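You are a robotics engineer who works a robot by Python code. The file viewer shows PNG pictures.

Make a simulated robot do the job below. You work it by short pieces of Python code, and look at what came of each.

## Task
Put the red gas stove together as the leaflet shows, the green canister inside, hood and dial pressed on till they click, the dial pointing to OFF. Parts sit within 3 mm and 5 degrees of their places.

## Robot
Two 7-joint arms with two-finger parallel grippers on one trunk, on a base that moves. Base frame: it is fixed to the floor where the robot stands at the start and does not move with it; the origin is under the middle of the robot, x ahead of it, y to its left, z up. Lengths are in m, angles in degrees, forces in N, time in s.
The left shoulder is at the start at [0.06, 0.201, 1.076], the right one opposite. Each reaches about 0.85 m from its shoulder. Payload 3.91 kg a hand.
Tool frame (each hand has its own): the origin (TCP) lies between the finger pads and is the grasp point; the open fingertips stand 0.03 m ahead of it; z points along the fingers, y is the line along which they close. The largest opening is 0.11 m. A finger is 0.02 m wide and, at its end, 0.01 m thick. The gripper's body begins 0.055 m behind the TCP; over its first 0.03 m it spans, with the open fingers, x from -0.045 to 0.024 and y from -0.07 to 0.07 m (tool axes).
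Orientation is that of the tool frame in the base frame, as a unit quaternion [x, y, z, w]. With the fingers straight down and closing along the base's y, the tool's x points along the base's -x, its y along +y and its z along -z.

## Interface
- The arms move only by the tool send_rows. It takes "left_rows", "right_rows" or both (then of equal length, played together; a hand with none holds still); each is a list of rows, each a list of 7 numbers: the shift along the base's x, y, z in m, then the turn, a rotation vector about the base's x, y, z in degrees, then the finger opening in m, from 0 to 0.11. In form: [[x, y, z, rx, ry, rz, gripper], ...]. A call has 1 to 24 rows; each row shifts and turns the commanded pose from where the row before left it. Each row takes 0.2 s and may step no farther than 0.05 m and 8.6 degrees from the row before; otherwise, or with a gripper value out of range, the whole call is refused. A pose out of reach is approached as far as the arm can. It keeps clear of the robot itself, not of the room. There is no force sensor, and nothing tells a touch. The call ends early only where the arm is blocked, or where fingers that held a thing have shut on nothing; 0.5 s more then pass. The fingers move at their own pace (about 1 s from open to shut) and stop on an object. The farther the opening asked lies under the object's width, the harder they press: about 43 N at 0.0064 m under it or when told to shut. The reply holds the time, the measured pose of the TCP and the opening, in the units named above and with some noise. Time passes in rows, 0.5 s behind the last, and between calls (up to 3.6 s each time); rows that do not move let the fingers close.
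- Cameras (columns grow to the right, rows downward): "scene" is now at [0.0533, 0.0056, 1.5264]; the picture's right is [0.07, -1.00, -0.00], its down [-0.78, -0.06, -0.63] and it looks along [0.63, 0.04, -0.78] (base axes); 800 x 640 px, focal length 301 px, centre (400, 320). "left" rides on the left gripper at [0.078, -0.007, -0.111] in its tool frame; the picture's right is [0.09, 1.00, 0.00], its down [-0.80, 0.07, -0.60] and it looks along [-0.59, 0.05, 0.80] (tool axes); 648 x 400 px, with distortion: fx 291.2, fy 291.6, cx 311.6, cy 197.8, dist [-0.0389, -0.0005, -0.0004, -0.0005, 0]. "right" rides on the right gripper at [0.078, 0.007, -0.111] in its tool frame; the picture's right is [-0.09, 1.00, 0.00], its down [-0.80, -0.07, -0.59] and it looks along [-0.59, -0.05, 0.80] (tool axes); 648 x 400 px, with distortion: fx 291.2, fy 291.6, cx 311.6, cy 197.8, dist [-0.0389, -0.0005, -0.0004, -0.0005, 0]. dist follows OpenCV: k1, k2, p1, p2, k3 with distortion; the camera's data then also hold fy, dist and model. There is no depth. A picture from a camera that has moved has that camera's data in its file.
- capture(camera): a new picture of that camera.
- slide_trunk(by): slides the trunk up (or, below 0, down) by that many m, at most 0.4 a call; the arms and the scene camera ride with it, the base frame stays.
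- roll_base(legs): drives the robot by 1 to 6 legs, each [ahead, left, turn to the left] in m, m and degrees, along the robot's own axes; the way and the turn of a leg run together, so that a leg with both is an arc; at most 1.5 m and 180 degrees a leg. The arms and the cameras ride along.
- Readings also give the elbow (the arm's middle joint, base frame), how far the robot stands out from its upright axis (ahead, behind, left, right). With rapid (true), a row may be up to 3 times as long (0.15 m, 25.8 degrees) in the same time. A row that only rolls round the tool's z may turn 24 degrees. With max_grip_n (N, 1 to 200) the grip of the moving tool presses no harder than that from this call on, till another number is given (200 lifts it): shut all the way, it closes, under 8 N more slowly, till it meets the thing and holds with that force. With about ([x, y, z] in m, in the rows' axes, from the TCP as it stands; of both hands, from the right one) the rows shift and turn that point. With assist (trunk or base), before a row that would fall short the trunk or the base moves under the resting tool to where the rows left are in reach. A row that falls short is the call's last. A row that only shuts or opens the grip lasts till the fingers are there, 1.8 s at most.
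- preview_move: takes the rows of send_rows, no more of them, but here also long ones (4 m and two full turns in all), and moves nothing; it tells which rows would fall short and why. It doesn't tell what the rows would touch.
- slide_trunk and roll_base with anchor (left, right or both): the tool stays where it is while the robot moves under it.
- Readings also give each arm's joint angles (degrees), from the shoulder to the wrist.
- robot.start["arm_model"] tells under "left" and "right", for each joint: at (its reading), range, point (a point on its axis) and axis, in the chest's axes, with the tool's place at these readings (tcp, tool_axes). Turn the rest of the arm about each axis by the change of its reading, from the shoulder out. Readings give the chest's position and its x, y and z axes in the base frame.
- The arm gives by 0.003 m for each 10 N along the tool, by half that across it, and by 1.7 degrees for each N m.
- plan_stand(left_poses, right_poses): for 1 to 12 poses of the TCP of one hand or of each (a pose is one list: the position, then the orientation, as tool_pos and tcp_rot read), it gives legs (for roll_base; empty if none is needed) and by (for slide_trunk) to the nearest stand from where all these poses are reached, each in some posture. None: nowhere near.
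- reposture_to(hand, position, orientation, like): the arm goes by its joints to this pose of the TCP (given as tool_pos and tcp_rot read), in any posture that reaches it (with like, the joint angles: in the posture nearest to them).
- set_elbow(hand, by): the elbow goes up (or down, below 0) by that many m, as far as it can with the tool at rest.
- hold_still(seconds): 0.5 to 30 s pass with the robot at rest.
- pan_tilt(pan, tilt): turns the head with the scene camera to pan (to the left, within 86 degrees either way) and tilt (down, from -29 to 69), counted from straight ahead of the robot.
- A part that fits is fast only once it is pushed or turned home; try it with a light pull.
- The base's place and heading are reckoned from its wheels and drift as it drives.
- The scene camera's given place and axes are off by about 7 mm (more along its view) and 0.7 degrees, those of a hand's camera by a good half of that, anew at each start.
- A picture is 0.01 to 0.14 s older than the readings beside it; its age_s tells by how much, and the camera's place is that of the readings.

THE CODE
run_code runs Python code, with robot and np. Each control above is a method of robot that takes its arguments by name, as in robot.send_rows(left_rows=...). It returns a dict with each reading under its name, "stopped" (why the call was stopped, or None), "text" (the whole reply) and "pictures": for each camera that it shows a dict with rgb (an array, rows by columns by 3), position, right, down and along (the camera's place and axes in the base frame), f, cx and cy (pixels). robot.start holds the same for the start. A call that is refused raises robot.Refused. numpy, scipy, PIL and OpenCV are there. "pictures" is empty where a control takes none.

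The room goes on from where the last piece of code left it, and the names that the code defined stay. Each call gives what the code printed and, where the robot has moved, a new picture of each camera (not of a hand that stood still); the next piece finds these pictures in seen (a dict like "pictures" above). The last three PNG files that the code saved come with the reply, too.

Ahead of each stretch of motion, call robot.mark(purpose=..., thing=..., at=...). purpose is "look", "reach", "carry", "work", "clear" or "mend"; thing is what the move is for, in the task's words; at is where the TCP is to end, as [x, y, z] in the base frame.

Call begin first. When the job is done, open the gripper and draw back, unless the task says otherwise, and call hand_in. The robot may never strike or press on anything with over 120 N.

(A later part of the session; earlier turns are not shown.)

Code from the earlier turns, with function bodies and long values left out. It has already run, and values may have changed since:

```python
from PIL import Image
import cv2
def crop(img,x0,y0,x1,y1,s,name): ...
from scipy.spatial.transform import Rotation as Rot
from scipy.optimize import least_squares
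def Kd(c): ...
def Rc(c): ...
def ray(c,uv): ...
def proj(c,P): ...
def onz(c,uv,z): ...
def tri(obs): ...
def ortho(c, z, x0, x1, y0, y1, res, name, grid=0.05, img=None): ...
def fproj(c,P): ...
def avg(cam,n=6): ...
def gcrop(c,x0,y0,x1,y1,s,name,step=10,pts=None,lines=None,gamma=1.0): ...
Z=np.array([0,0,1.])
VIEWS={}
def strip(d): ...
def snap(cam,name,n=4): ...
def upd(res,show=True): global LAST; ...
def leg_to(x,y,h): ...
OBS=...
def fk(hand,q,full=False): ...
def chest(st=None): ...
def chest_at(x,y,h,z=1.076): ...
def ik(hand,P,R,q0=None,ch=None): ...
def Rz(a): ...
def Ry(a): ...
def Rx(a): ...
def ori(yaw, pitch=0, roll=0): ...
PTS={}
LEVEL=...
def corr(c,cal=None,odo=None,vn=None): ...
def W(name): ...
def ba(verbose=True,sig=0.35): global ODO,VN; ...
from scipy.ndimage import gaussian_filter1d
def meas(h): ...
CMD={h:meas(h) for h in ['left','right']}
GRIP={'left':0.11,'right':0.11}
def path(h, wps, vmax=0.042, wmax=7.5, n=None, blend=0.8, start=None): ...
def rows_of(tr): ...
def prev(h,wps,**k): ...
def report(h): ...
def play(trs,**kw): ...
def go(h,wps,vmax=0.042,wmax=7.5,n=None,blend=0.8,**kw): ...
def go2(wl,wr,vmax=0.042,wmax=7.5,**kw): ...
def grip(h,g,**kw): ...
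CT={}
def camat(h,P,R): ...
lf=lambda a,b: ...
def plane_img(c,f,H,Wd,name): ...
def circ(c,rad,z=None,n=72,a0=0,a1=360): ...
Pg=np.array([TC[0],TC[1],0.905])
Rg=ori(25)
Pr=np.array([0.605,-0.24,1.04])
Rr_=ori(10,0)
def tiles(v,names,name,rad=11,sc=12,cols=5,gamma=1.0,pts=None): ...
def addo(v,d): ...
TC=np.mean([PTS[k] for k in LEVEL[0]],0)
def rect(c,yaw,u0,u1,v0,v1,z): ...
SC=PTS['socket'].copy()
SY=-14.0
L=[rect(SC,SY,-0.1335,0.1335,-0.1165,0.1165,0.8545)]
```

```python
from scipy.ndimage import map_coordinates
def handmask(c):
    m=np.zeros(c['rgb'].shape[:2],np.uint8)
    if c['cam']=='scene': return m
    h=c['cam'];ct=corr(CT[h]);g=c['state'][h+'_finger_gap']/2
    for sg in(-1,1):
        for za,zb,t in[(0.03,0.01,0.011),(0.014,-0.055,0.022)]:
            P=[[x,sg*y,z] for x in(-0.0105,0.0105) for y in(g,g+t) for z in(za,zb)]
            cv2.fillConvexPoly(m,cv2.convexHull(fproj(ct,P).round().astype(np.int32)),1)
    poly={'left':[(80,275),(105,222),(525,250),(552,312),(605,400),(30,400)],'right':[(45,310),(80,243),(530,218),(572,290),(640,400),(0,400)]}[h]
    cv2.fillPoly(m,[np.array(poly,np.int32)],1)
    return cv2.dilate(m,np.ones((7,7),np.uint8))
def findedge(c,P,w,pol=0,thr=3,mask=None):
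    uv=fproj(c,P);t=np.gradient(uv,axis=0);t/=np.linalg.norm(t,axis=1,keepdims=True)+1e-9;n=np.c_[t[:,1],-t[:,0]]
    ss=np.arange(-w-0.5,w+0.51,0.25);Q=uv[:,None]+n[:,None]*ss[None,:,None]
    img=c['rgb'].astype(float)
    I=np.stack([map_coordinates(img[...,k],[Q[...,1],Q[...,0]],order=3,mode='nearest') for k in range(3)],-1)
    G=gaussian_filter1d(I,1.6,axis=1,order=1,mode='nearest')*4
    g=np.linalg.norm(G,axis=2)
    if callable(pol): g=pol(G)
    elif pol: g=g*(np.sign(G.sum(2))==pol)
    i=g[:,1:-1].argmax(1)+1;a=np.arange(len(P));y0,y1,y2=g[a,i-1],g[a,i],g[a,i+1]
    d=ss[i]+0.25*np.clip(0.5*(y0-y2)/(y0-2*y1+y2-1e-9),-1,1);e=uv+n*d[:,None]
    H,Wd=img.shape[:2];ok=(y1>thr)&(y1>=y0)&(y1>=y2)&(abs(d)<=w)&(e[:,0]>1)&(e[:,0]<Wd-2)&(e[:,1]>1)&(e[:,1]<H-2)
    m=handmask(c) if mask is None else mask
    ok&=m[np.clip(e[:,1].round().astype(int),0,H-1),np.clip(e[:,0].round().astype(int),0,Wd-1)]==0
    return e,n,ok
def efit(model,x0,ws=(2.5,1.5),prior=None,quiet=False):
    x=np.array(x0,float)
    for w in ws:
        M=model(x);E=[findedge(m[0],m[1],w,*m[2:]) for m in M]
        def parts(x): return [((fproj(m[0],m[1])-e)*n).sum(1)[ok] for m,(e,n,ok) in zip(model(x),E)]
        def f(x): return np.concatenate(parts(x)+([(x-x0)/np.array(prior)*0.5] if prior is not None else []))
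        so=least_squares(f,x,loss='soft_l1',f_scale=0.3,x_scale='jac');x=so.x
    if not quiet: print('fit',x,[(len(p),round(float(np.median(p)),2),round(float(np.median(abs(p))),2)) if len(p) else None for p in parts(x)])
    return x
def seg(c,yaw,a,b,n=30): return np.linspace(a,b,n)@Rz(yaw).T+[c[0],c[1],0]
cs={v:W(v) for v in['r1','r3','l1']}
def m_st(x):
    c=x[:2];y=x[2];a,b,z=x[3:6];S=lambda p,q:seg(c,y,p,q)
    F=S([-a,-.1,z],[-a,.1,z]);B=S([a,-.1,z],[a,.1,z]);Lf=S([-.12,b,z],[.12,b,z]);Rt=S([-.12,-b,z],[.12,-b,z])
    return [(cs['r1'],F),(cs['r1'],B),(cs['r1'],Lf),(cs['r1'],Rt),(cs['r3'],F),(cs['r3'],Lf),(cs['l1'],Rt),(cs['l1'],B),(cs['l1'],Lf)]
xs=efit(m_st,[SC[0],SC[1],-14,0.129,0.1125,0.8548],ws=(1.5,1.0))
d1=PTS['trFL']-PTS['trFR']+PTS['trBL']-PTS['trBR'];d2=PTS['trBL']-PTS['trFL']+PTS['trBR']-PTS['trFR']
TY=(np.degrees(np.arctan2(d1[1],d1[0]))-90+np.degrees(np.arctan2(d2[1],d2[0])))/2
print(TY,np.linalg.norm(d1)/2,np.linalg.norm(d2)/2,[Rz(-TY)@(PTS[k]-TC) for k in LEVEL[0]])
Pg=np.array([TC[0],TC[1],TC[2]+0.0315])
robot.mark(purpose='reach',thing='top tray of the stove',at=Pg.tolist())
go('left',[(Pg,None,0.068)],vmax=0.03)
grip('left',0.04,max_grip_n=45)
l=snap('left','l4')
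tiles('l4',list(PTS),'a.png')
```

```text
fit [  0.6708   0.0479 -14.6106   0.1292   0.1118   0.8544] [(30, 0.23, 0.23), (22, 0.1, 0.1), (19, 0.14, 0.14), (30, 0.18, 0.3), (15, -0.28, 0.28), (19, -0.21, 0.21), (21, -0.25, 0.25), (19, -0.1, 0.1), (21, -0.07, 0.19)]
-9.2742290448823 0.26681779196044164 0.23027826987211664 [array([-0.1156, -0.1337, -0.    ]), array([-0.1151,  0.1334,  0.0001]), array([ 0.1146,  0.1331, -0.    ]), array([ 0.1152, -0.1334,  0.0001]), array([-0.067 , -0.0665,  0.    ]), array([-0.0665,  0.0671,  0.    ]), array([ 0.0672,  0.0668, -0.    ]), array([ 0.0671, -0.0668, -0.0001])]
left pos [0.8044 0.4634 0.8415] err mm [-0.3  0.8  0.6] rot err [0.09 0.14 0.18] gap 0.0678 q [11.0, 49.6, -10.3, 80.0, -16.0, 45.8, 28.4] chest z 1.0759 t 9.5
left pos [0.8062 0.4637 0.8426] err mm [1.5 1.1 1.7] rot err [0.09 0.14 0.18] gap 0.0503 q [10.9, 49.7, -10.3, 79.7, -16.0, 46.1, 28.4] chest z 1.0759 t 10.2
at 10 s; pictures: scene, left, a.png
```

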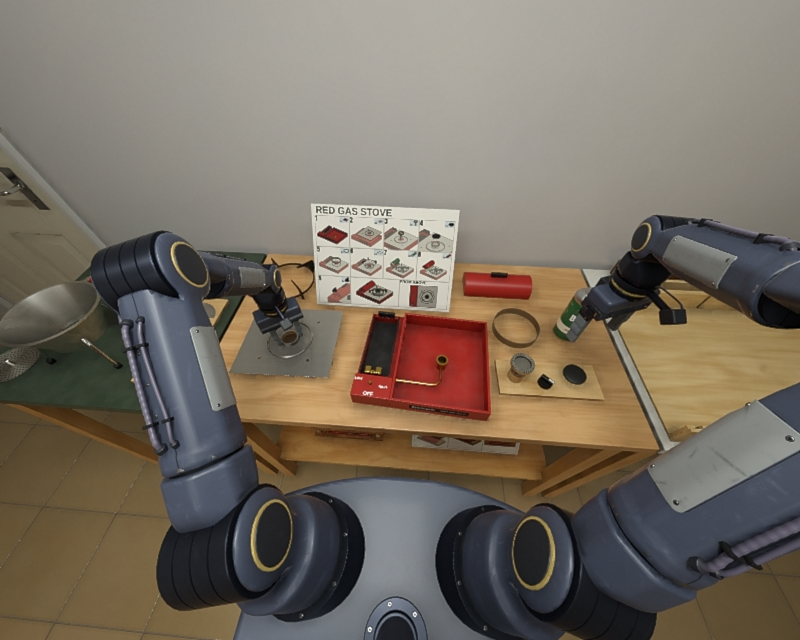

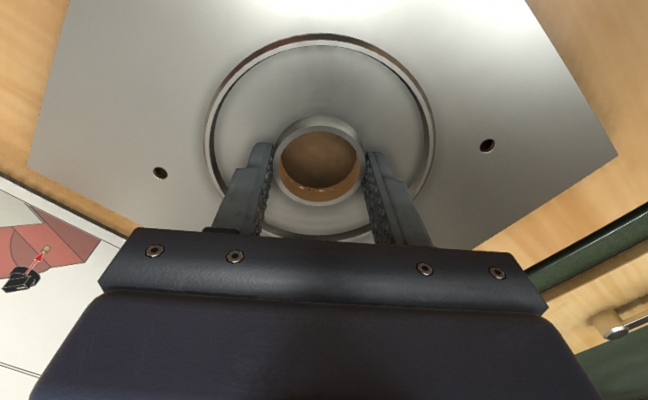

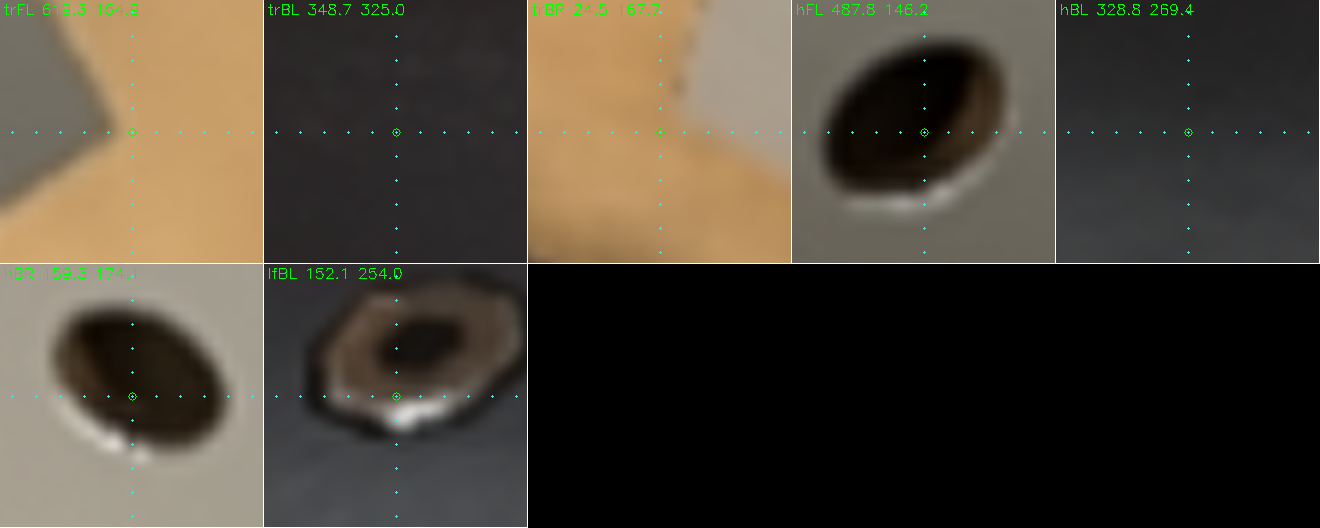

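```python
SC=np.array([xs[0],xs[1],xs[5]]);SY=xs[2]
robot.mark(purpose='carry',thing='top tray of the stove',at=[SC[0],SC[1],0.889])
go('left',[([0.803,0.462,0.89],None,None),([0.77,0.42,0.95],ori(15),None),([0.68,0.10,0.95],ori(-66),None),([SC[0],SC[1],0.92],ori(-70.3),None)],vmax=0.036,wmax=7)
l=snap('left','l5');s=snap('scene','s5');r=snap('right','r5')
def toolcam(v):
    c=VIEWS[v];d=corr(CT[c['cam']]);d.update(rgb=c['rgb'],state=c['state']);return d
def Tm(x): return np.array(x[:3]),Rot.from_rotvec(np.radians(x[3:6])).as_matrix()
def fit_tray(v,x0=None):
    ct=toolcam(v);R0=ori(25).T@Rz(TY)
    def m(x):
        p,R=Tm(x);R=R@R0;T=lambda P:np.array(P)@R.T+p;a,b=0.1151,0.1334
        o=[(ct,T(np.linspace(p1,p2,60))) for p1,p2 in[([a,-b,0],[a,b,0]),([-a,-b,0],[-a,b,0]),([-a,b,0],[a,b,0]),([-a,-b,0],[a,-b,0])]]
        o+=[(ct,T(circ(c_,x[6],n=30))) for c_ in[(-.0669,.0669,0),(.0669,-.0669,0)]]
        return o
    x=efit(m,x0 if x0 is not None else [0,0,0.0328,0,0,0,0.0036],ws=(5,3,1.5));p,R=Tm(x)
    gcrop(ct,0,0,648,270,2.4,'a.png',step=0,lines=[k[1] for k in m(x)])
    return p,R@R0
fit_tray('l4');pt,Rt=fit_tray('l5')
P,R=meas('left');print(P+R@pt,Rot.from_matrix(R@Rt).as_euler('xyz',degrees=True))
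```

```text
STOPPED time: 11.9
left_tool_pos: [0.7561, 0.3713, 0.9516]
left_tcp_rot: [-0.024, 1.0, 0.0, 0.001]
left_finger_gap: 0.0398
left_joint angles: [-0.6, 34.6, -4.1, 91.9, -21.9, 54.5, 22.8]
left_elbow: [0.5148, 0.4607, 1.3362]
right_tool_pos: [0.6039, -0.2394, 1.0409]
right_tcp_rot: [-0.088, 0.996, -0.001, 0.0]
right_finger_gap: 0.0911
right_joint angles: [14.4, 19.8, -0.9, 88.5, -20.9, 67.5, -27.7]
right_elbow: [0.3285, -0.1471, 1.365]
left joints allow a turn about the tool's z of: [220.0, -210.0]
trunk travel left (down, up): [-0.52, 0.07]
robot x, y, heading: [0.2188, 0.2118, -9.8]
stands out: [0.553, 0.287, 0.358, 0.439]
chest position: [0.2174, 0.2103, 1.0758]
chest axes: [[0.9851, -0.1717, -0.002], [0.1717, 0.9851, 0.0004], [0.0019, -0.0008, 1.0]]
head pan, tilt: [4.1, 51.1]
stopped in row 7 (left hand): the held thing left the tool; the commanded pose is now the measured one
left pos [0.7561 0.3713 0.9516] err mm [ 85.3 323.4  31.6] rot err [-0.07 -0.1  73.05] gap 0.0398 q [-0.6, 34.6, -4.1, 91.9, -21.9, 54.5, 22.8] chest z 1.0758 t 11.9
fit [ 0.0007  0.0001  0.033   0.118  -0.3076  0.1201  0.004 ] [(15, 0.31, 0.31), (26, -0.16, 0.22), (24, -0.05, 0.14), (28, 0.04, 0.22), (30, -0.15, 0.37), (30, 0.07, 0.19)]
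fit [-0.0001  0.0012  0.0336  0.1593 -0.7528  0.4284  0.0011] [(9, 0.13, 1.02), (5, -0.06, 0.28), (16, -0.17, 0.97), (17, -0.19, 0.5), None, (29, -0.0, 0.28)]
[0.7562 0.3725 0.918 ] [  0.3579  -0.8064 -31.9557]
at 12 s; pictures: scene, left, a.png
```

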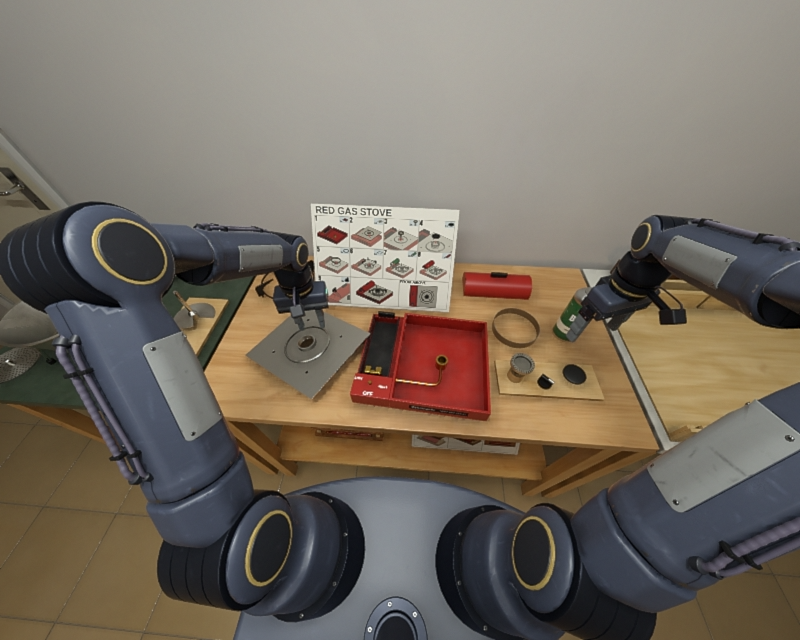

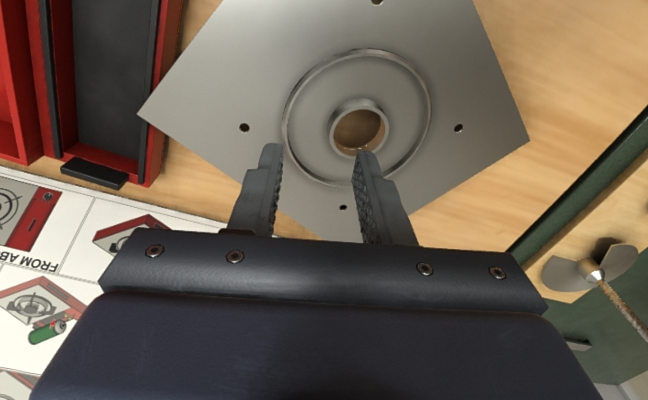

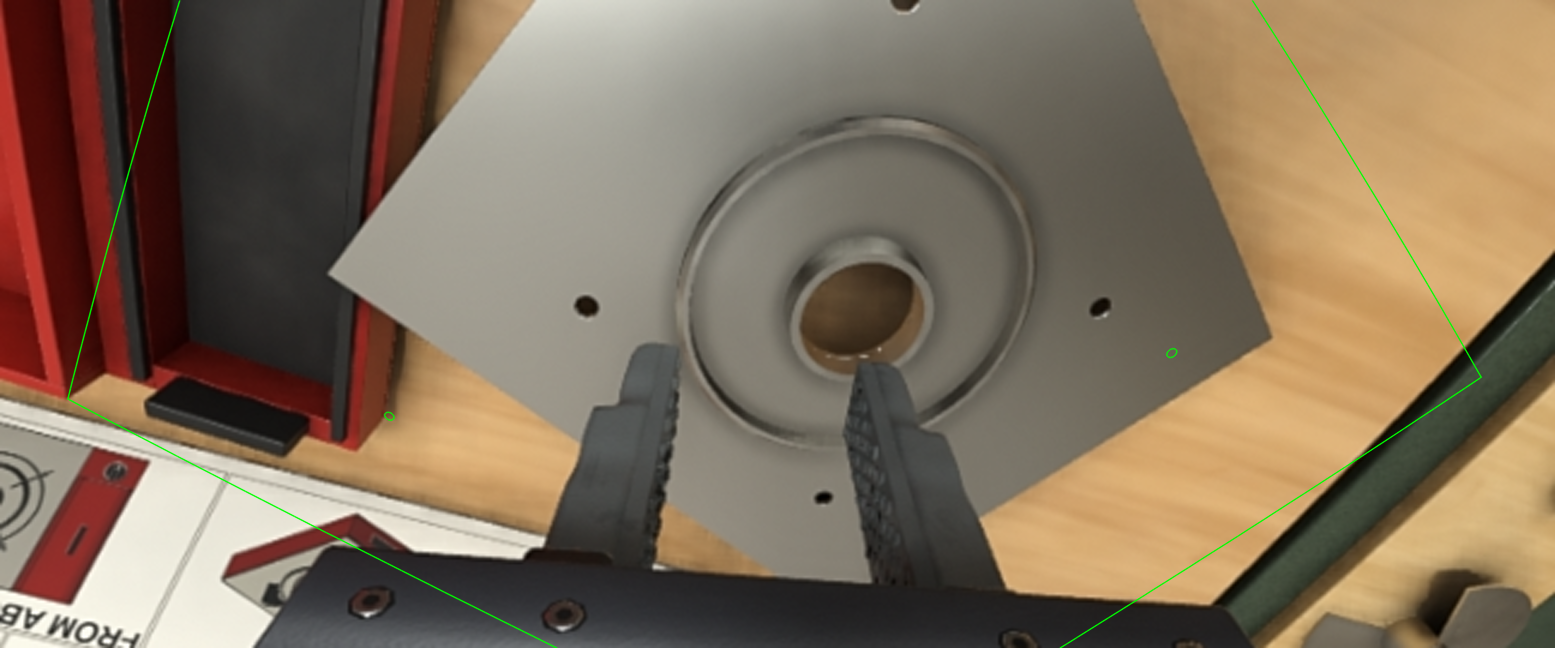

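```python
CMD['left']=meas('left')
def play(trs,**kw):
    N=len(list(trs.values())[0])-1;rows={h:rows_of(t) for h,t in trs.items()}
    parts=int(np.ceil(N/24));cuts=np.linspace(0,N,parts+1).round().astype(int)
    for a,b in zip(cuts[:-1],cuts[1:]):
        res=upd(robot.send_rows(**{h+'_rows':rows[h][a:b] for h in rows},**kw),False)
        for h in trs: CMD[h]=trs[h][b][:2];GRIP[h]=trs[h][b][2]
        if res['stopped'] or 'short' in res['text']:
            print('STOPPED',res['text'])
            for h in trs: CMD[h]=meas(h)
            raise RuntimeError('stopped')
    for h in trs: report(h)
    return res
ct=toolcam('l4');g=0.0503/2
gcrop(ct,230,100,420,240,8,'a.png',step=20,pts=[[x,y,0.03] for x in(-0.01,0.01) for y in(-g,g)],lines=[circ([0.0007,0,0.033],0.026),circ([0.0007,0,0.022],0.026)],gamma=0.8)
gcrop(W('l5'),225,0,545,225,5,'b.png',step=20)
gcrop(W('s5'),235,295,405,415,8,'c.png',step=10,pts=[PTS[k] for k in['spindle','boxFL','boxBL','lfBL']])
```

```text
at 12 s; pictures: a.png, b.png, c.png
```

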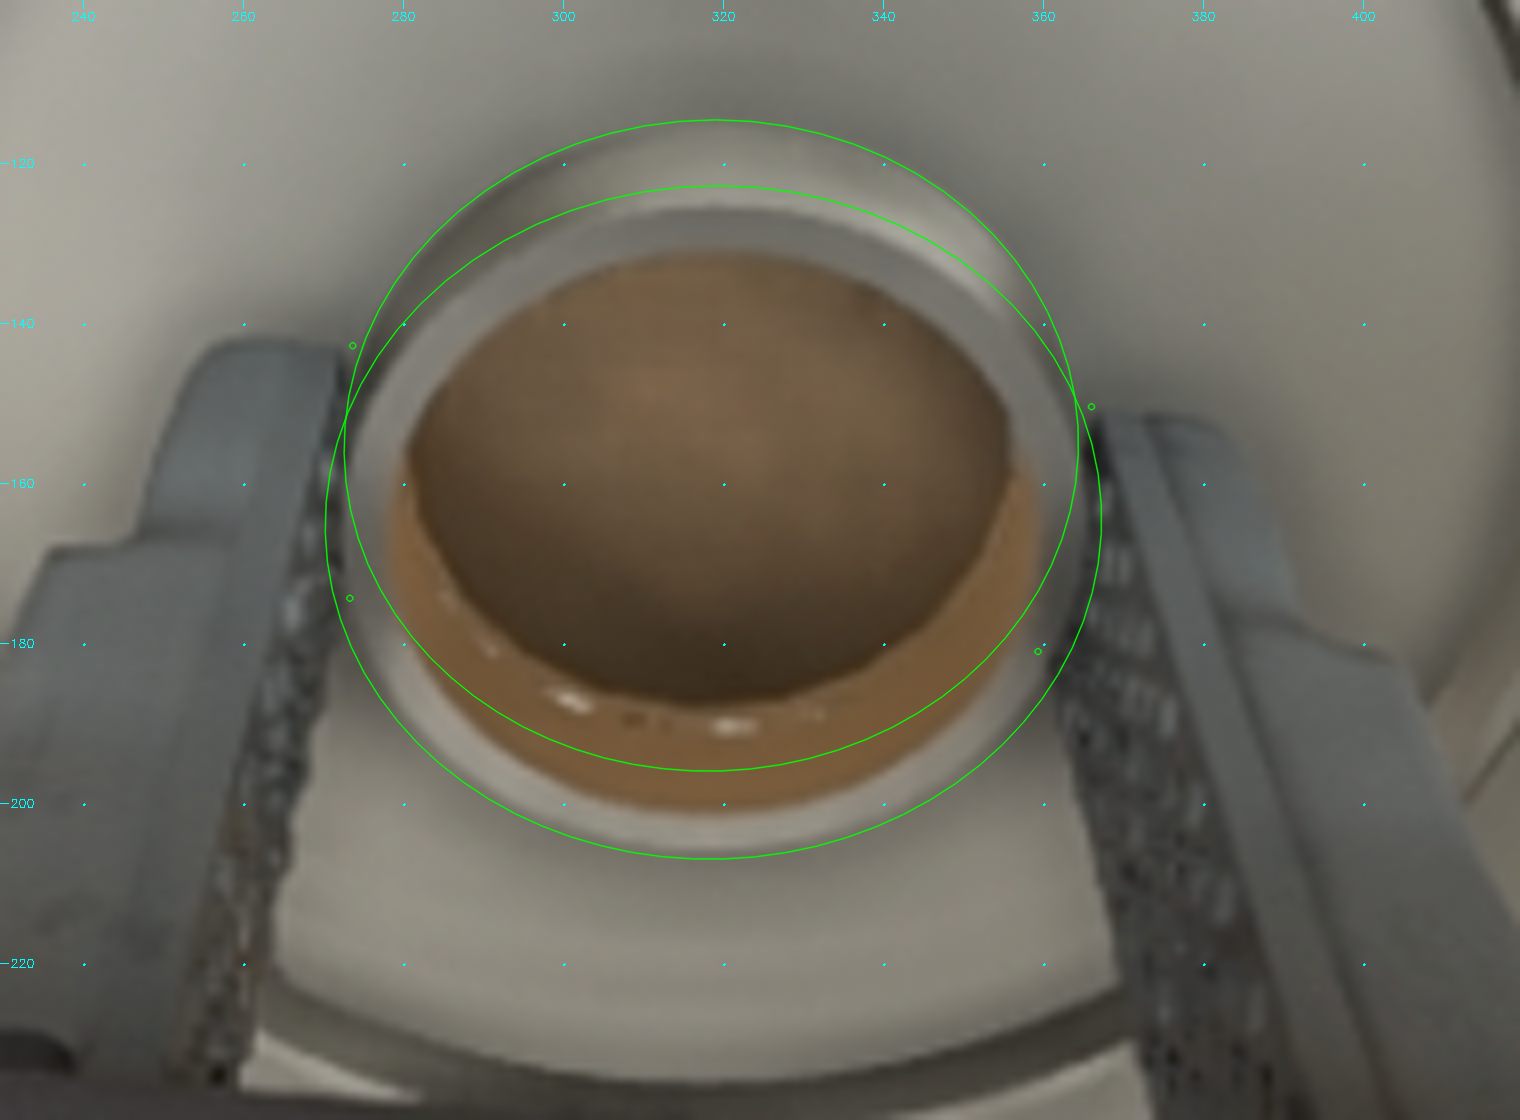

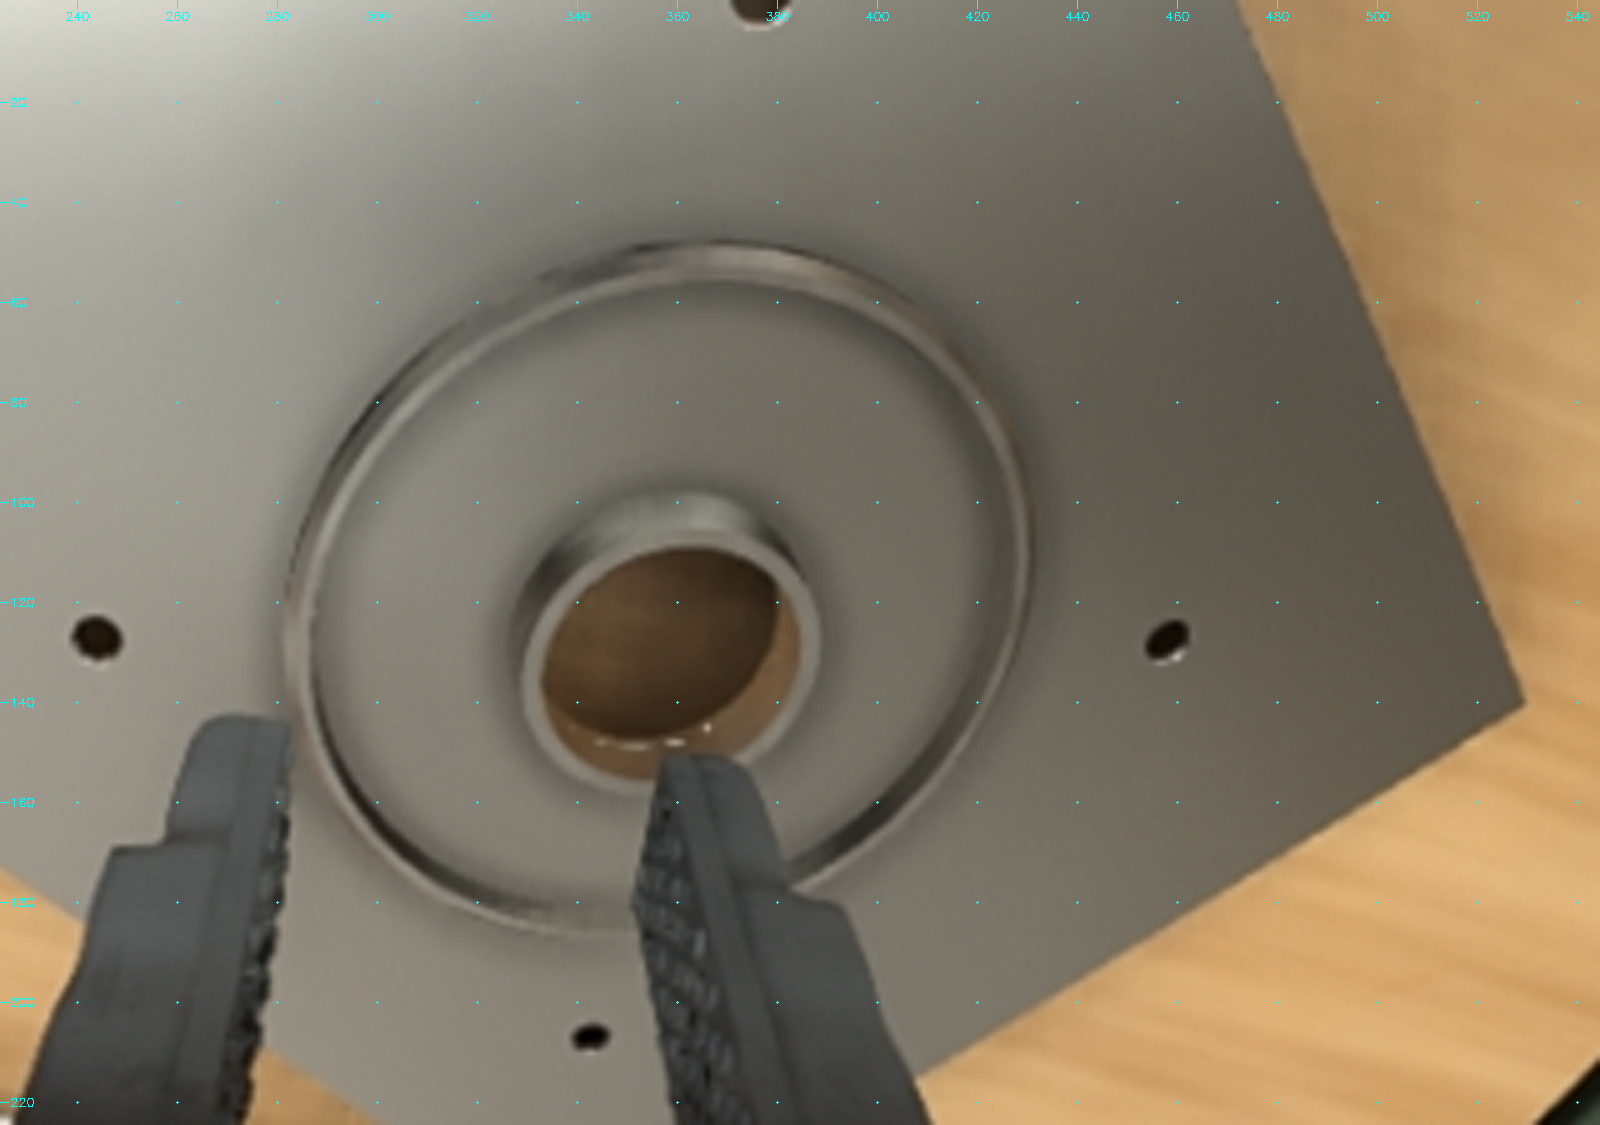

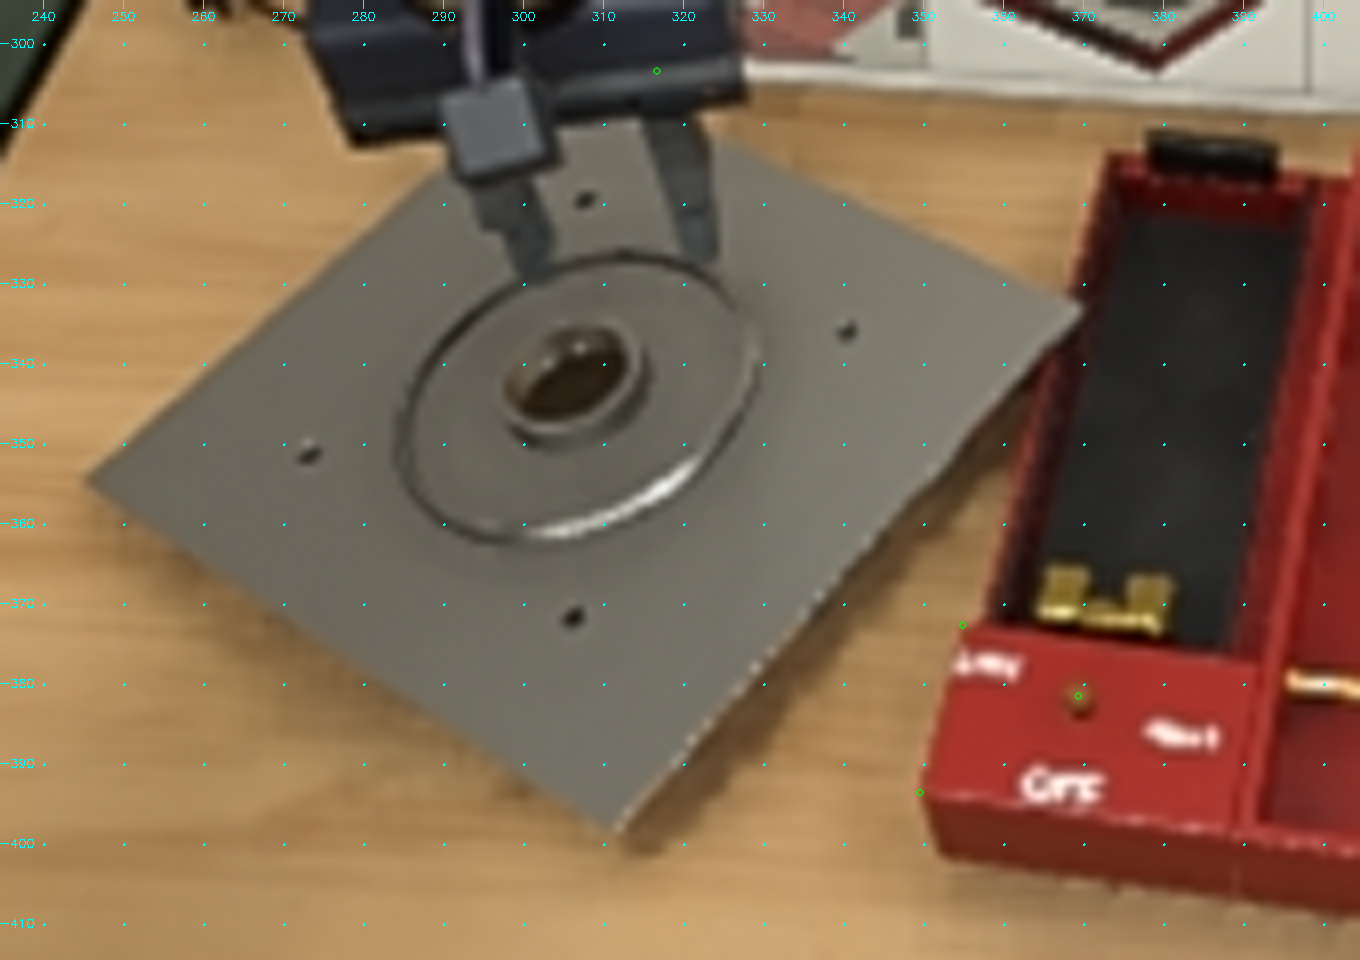

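```python
TRM={'trFR':[-.1151,-.1334,0],'trFL':[-.1151,.1334,0],'trBL':[.1151,.1334,0],'trBR':[.1151,-.1334,0],'hFR':[-.0669,-.0669,0],'hFL':[-.0669,.0669,0],'hBL':[.0669,.0669,0],'hBR':[.0669,-.0669,0]}
def pnp(obs,x0):
    def f(x):
        p,R=Tm(x);return np.concatenate([fproj(c,R@np.array(P)+p)[0]-uv for c,P,uv in obs])
    so=least_squares(f,x0,x_scale='jac',loss='soft_l1',f_scale=0.5);print('pnp',so.x,np.round(so.fun,1));return so.x
l,s=W('l5'),W('s5')
x=pnp([(l,TRM['hBR'],(244,127)),(l,TRM['hFL'],(458.1,127.6)),(l,TRM['hBL'],(342.6,206.9)),(l,TRM['trFL'],(530,140.3)),(l,TRM['trBR'],(135.8,113.3)),
 (s,TRM['hBR'],(340.5,335.9)),(s,TRM['hFL'],(273.2,351.3)),(s,TRM['hBL'],(307.7,319.5)),(s,TRM['hFR'],(306.2,371.6)),(s,TRM['trFL'],(244.8,354.6)),(s,TRM['trFR'],(311.3,398.6)),(s,TRM['trBR'],(370.6,333.3))],[0.77,0.41,0.83,0,0,-42])
pT,RT=Tm(x);print(RT[:,2],[RT@np.array(TRM[k])+pT for k in list(TRM)[:4]])
p4,R4=fit_tray('l4')
poses=[(W('l3'),TC,Rz(TY)),(toolcam('l4'),p4,R4),(l,pT,RT)]
def m_col(x):
    o=[]
    for i,(c,p,R) in enumerate(poses):
        d=np.r_[x[6+2*i:8+2*i],0]
        T=lambda P:(P+d)@R.T+p
        az=np.degrees(np.arctan2(*((R.T@(c['position']-p))[[1,0]])))
        o+=[(c,T(circ([0,0,x[0]],x[1]))),(c,T(circ([0,0,x[0]],x[2]))),(c,T(circ([0,0,0],x[3],a0=az-70,a1=az+70,n=30))),(c,T(circ([0,0,x[4]],x[5],a0=az+110,a1=az+250,n=30)))]
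    return o
xc=efit(m_col,[0.011,0.0248,0.022,0.026,-0.002,0.022]+[0]*6,prior=[.01]*6+[.002]*6)
gcrop(l,315,85,405,170,12,'a.png',lines=[k[1] for k in m_col(xc)[8:]])
tiles('l5',['stBR','lfBL','boxBL','boxBR'],'b.png') if False else None
```

```text
pnp [  0.7694   0.406    0.8274  -7.7148   2.2027 -39.798 ] [-0.8  0.2  0.1 -0.1 -0.1  0.1 -0.   0.   0.2 -0.1 -0.   0.2  0.   0.1 -0.1  0.2  0.1  0.2 -0.1 -0.2 -0.3 -0.  -1.1 -0.2]
[0.0801 0.1109 0.9906] [array([0.5963, 0.3783, 0.8445]), array([0.7658, 0.5811, 0.8081]), array([0.9426, 0.4337, 0.8103]), array([0.7731, 0.2309, 0.8467])]
fit [ 0.0007  0.0001  0.033   0.118  -0.3076  0.1201  0.004 ] [(15, 0.31, 0.31), (26, -0.16, 0.22), (24, -0.05, 0.14), (28, 0.04, 0.22), (30, -0.15, 0.37), (30, 0.07, 0.19)]
fit [ 0.011   0.0249  0.0218  0.0258 -0.0026  0.0217  0.0003 -0.      0.0003  0.     -0.0002  0.0005] [(71, -0.04, 0.09), (72, -0.04, 0.06), (29, -0.03, 0.12), (30, 0.06, 0.1), (50, -0.03, 0.11), (65, 0.05, 0.07), (27, 0.13, 0.21), (30, -0.09, 0.17), (58, 0.04, 0.09), (60, 0.01, 0.08), (30, 0.04, 0.14), (26, -0.05, 0.13)]
at 12 s; pictures: a.png
```

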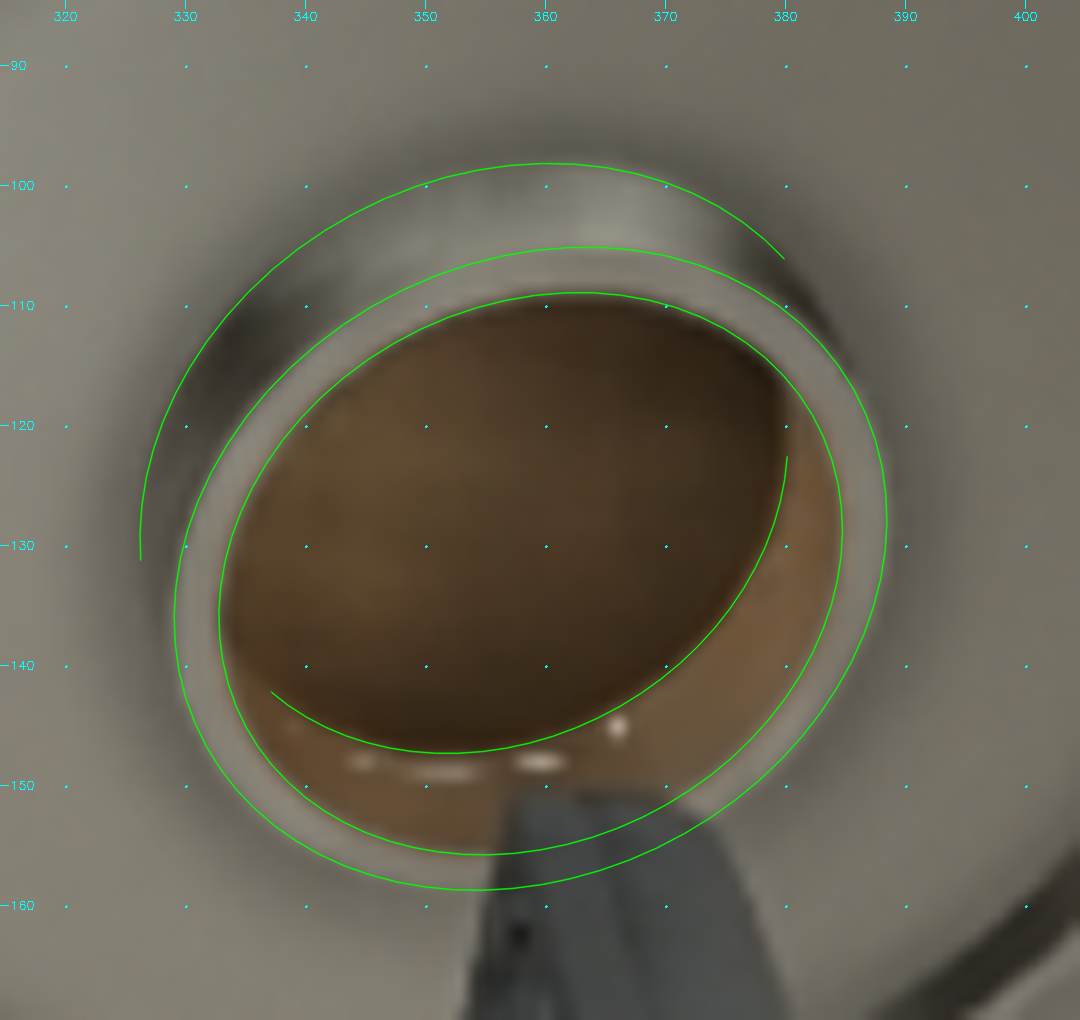

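```python
n=RT[:,2];ax=np.cross(Z,n);Rtilt=Rot.from_rotvec(ax/np.linalg.norm(ax)*np.arccos(n[2])).as_matrix()
Rg=Rtilt@ori(5);Pg=pT+Rtilt@(Rz(5)@[0,0.0228,0]+[0,0,0.030])
robot.mark(purpose='mend',thing='top tray of the stove',at=Pg.tolist())
go('left',[(Pg+n*0.045,Rg,0.022),(Pg,None,0.022)],vmax=0.02)
snap('left','l6')
def fit_tray(v,p0,R0,name='a.png'):
    ct=toolcam(v)
    def m(x):
        p,R=Tm(x);R=R@R0;T=lambda P:np.array(P)@R.T+p;a,b=0.1151,0.1334
        o=[(ct,T(np.linspace(p1,p2,60))) for p1,p2 in[([a,-b,0],[a,b,0]),([-a,-b,0],[-a,b,0]),([-a,b,0],[a,b,0]),([-a,-b,0],[a,-b,0])]]
        o+=[(ct,T(circ(TRM[k],0.004,n=30))) for k in['hFL','hBR','hBL','hFR']]
        o+=[(ct,T(circ([0,0,0.011],0.0218)))]
        return o
    x=efit(m,[*p0,0,0,0],ws=(5,3,1.5));p,R=Tm(x)
    gcrop(ct,0,0,648,270,2.4,name,step=0,lines=[k[1] for k in m(x)])
    return p,R@R0
P,R=CMD['left'];pt,Rt=fit_tray('l6',R.T@(pT-P),R.T@RT)
```

```text
left pos [0.7693 0.4327 0.8574] err mm [-0.5  0.8  2.6] rot err [ 0.19 -0.07 -0.29] gap 0.0218 q [14.3, 45.5, -2.6, 85.5, -15.6, 49.6, 9.3] chest z 1.076 t 13.9
fit [ 0.0002 -0.022   0.0318  0.409   0.0222 -0.3015] [(15, 0.52, 0.52), (30, -0.17, 0.19), (17, 0.04, 0.08), (2, -0.59, 0.59), (30, 0.05, 0.34), (30, 0.11, 0.33), None, None, (51, -0.04, 0.07)]
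at 14 s; pictures: scene, left, a.png
```

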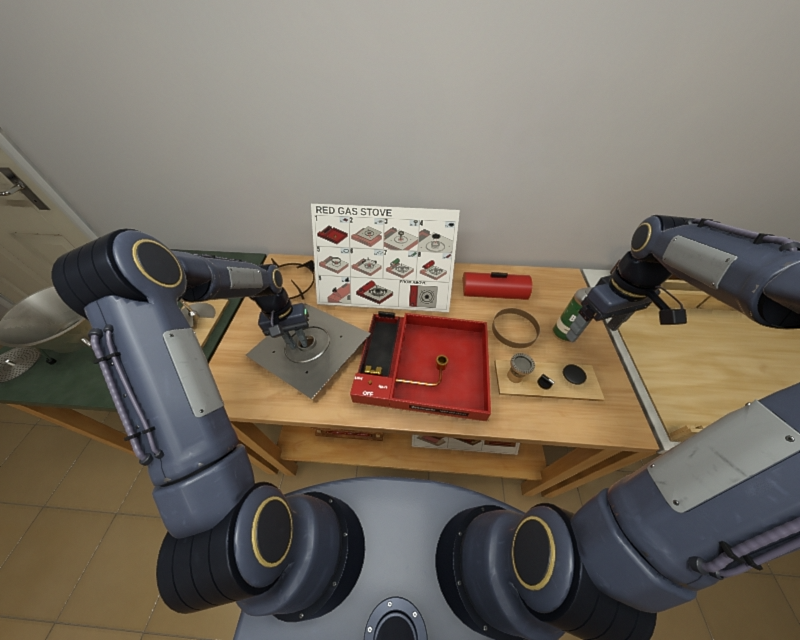

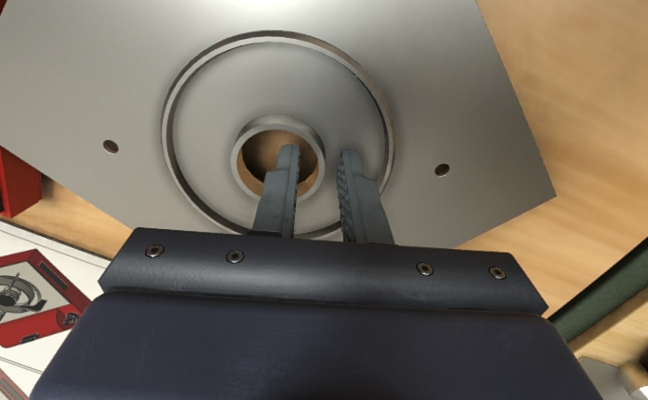

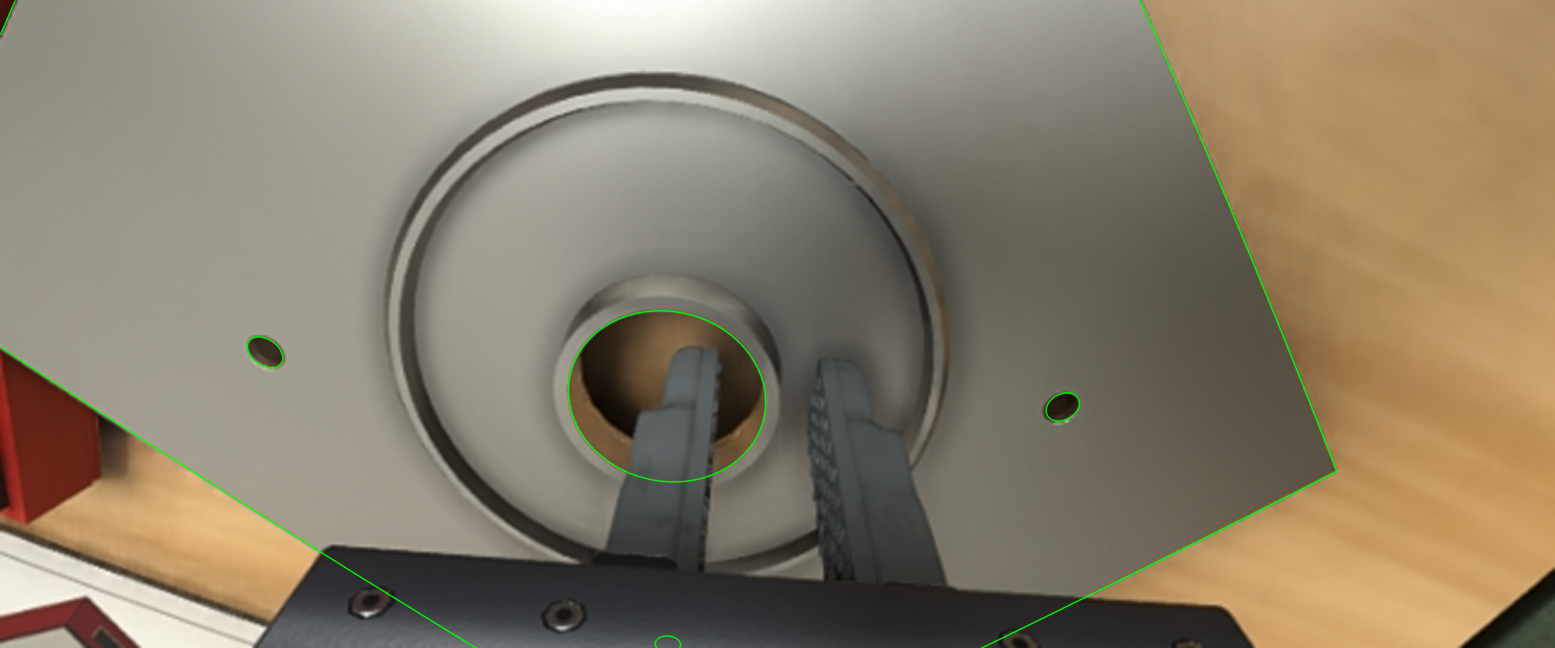

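```python
Pg2=Pg-n*0.0018
go('left',[(Pg2,None,0.014)],n=1)
grip('left',0.0,max_grip_n=200)
snap('left','l7');pt,Rt=fit_tray('l7',pt,Rt,'b.png')
go('left',[(Pg2+Z*0.013,None,None)],n=3)
snap('left','l8');pt8,Rt8=fit_tray('l8',pt,Rt)
```

```text
left pos [0.7686 0.4341 0.8577] err mm [-1.   2.4  4.7] rot err [ 0.32 -0.29 -0.17] gap 0.014 q [14.5, 45.4, -2.6, 85.5, -15.6, 49.4, 9.1] chest z 1.0755 t 14.5
left pos [0.7698 0.4337 0.8568] err mm [0.2 2.  3.8] rot err [-0.02 -0.18 -0.05] gap 0.0045 q [14.6, 45.5, -2.5, 85.3, -15.3, 49.7, 9.1] chest z 1.0754 t 15.3
fit [-0.0006 -0.0221  0.032  -0.247  -0.1635 -0.2421] [(16, 0.39, 0.39), (30, -0.17, 0.28), (16, 0.02, 0.07), (3, -0.19, 0.19), (30, -0.06, 0.46), (30, 0.25, 0.45), None, None, (37, 0.08, 0.12)]
left pos [0.7682 0.4317 0.8657] err mm [-1.4 -0.  -0.3] rot err [0.31 0.29 0.03] gap 0.0045 q [13.9, 44.4, -2.6, 85.6, -15.3, 50.8, 9.5] chest z 1.0758 t 16.4
fit [-0.0006 -0.0221  0.032  -0.0284  0.0149  0.0762] [(16, 0.32, 0.32), (30, -0.21, 0.27), (16, 0.02, 0.03), (3, -0.57, 0.57), (30, 0.02, 0.39), (30, 0.26, 0.45), None, None, (37, 0.04, 0.08)]
at 16 s; pictures: scene, left, b.png, a.png
```

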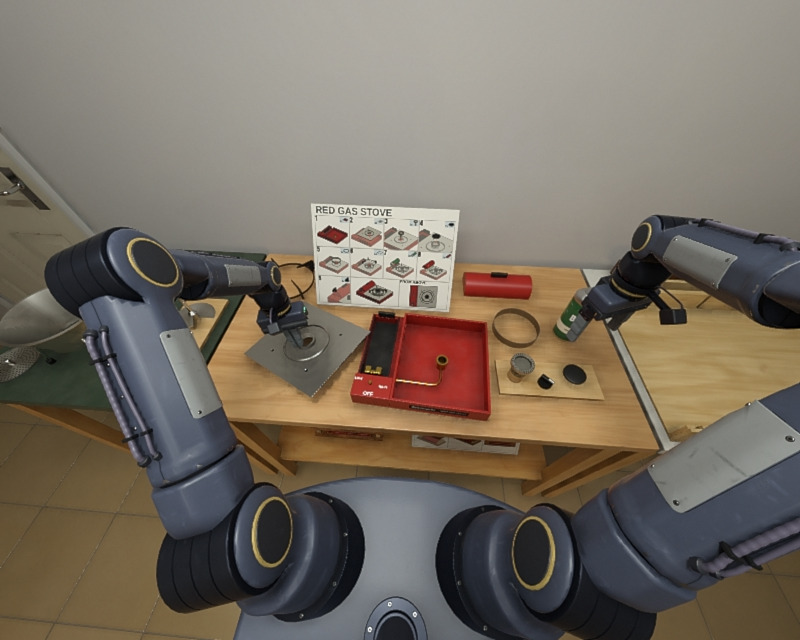

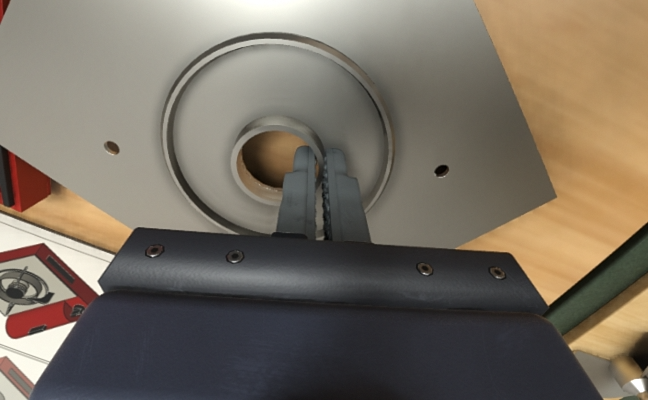

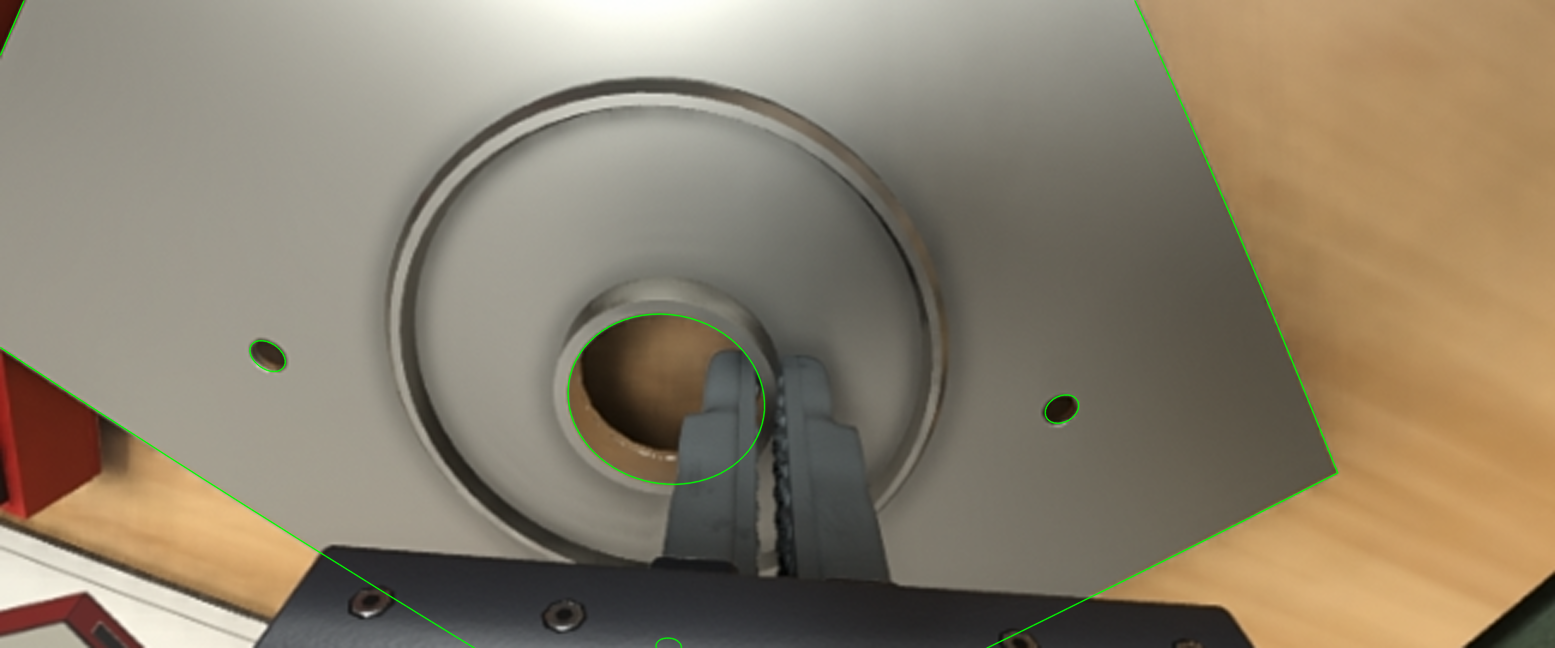

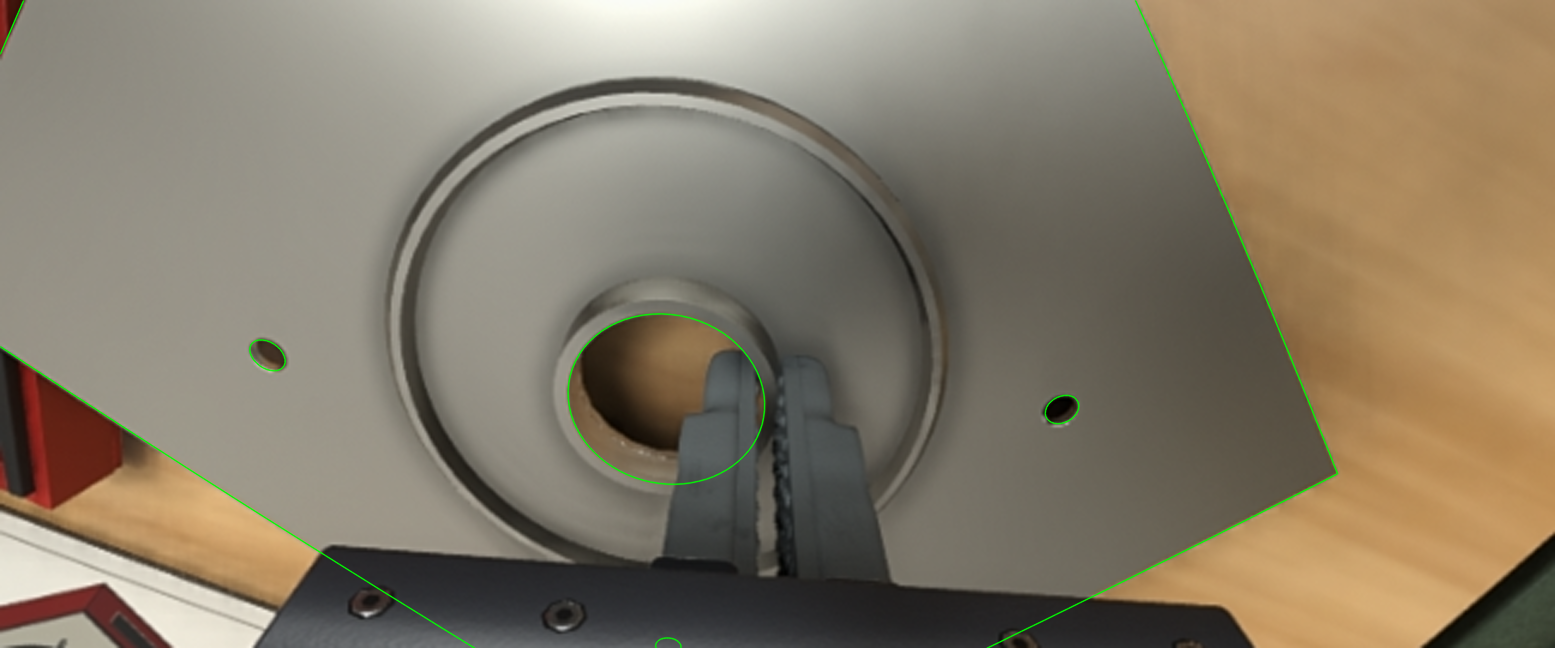

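```python
pt,Rt=pt8,Rt8
def hand_for(pw,Rw,pt,Rt):
    R=Rw@Rt.T;return np.array(pw)-R@pt,R
def HP(pw,yaw,g=None): return (*hand_for(pw,Rz(yaw),pt,Rt),g)
fin=HP([SC[0],SC[1],0.857],SY-90)
robot.mark(purpose='carry',thing='top tray of the stove',at=fin[0].tolist())
go('left',[HP([0.755,0.40,0.897],-42),HP([0.678,0.075,0.897],SY-88),HP([SC[0],SC[1],0.873],SY-90)],vmax=0.03,wmax=6)
snap('left','l9');snap('scene','s9');snap('right','r9');pt,Rt=fit_tray('l9',pt,Rt)
P,R=meas('left');pw=P+R@pt;Rw=R@Rt;print(pw,Rot.from_matrix(Rw).as_euler('xyz',degrees=True))
L=[rect([0,0],0,-.1151,.1151,-.1334,.1334,0)@Rw.T+pw,circ([0,0,0.011],0.025)@Rw.T+pw]
gcrop(W('r9'),380,0,648,280,4,'b.png',step=20,lines=L,pts=[Rw@np.array(TRM[k])+pw for k in TRM])
gcrop(W('l9'),200,100,380,230,7,'c.png',step=20,lines=[circ(PTS['socket'],0.014),circ(PTS['socket'],0.0105)])
```

```text
left pos [0.6904 0.0587 0.9052] err mm [ 0.8 -0.6  0.2] rot err [-0.12  0.15  0.21] gap 0.0045 q [-24.7, 60.7, 11.5, 76.7, -32.2, 58.6, 2.0] chest z 1.076 t 20.2
fit [-0.0006 -0.022   0.032  -0.1728  0.0597  0.0306] [(17, 0.33, 0.33), (30, -0.22, 0.24), (16, 0.05, 0.14), (3, -0.92, 0.92), (30, 0.02, 0.39), (30, 0.22, 0.41), None, None, (37, -0.01, 0.11)]
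[0.6715 0.0472 0.8732] [  -0.0342    0.009  -104.4269]
at 20 s; pictures: scene, left, a.png, b.png, c.png
```

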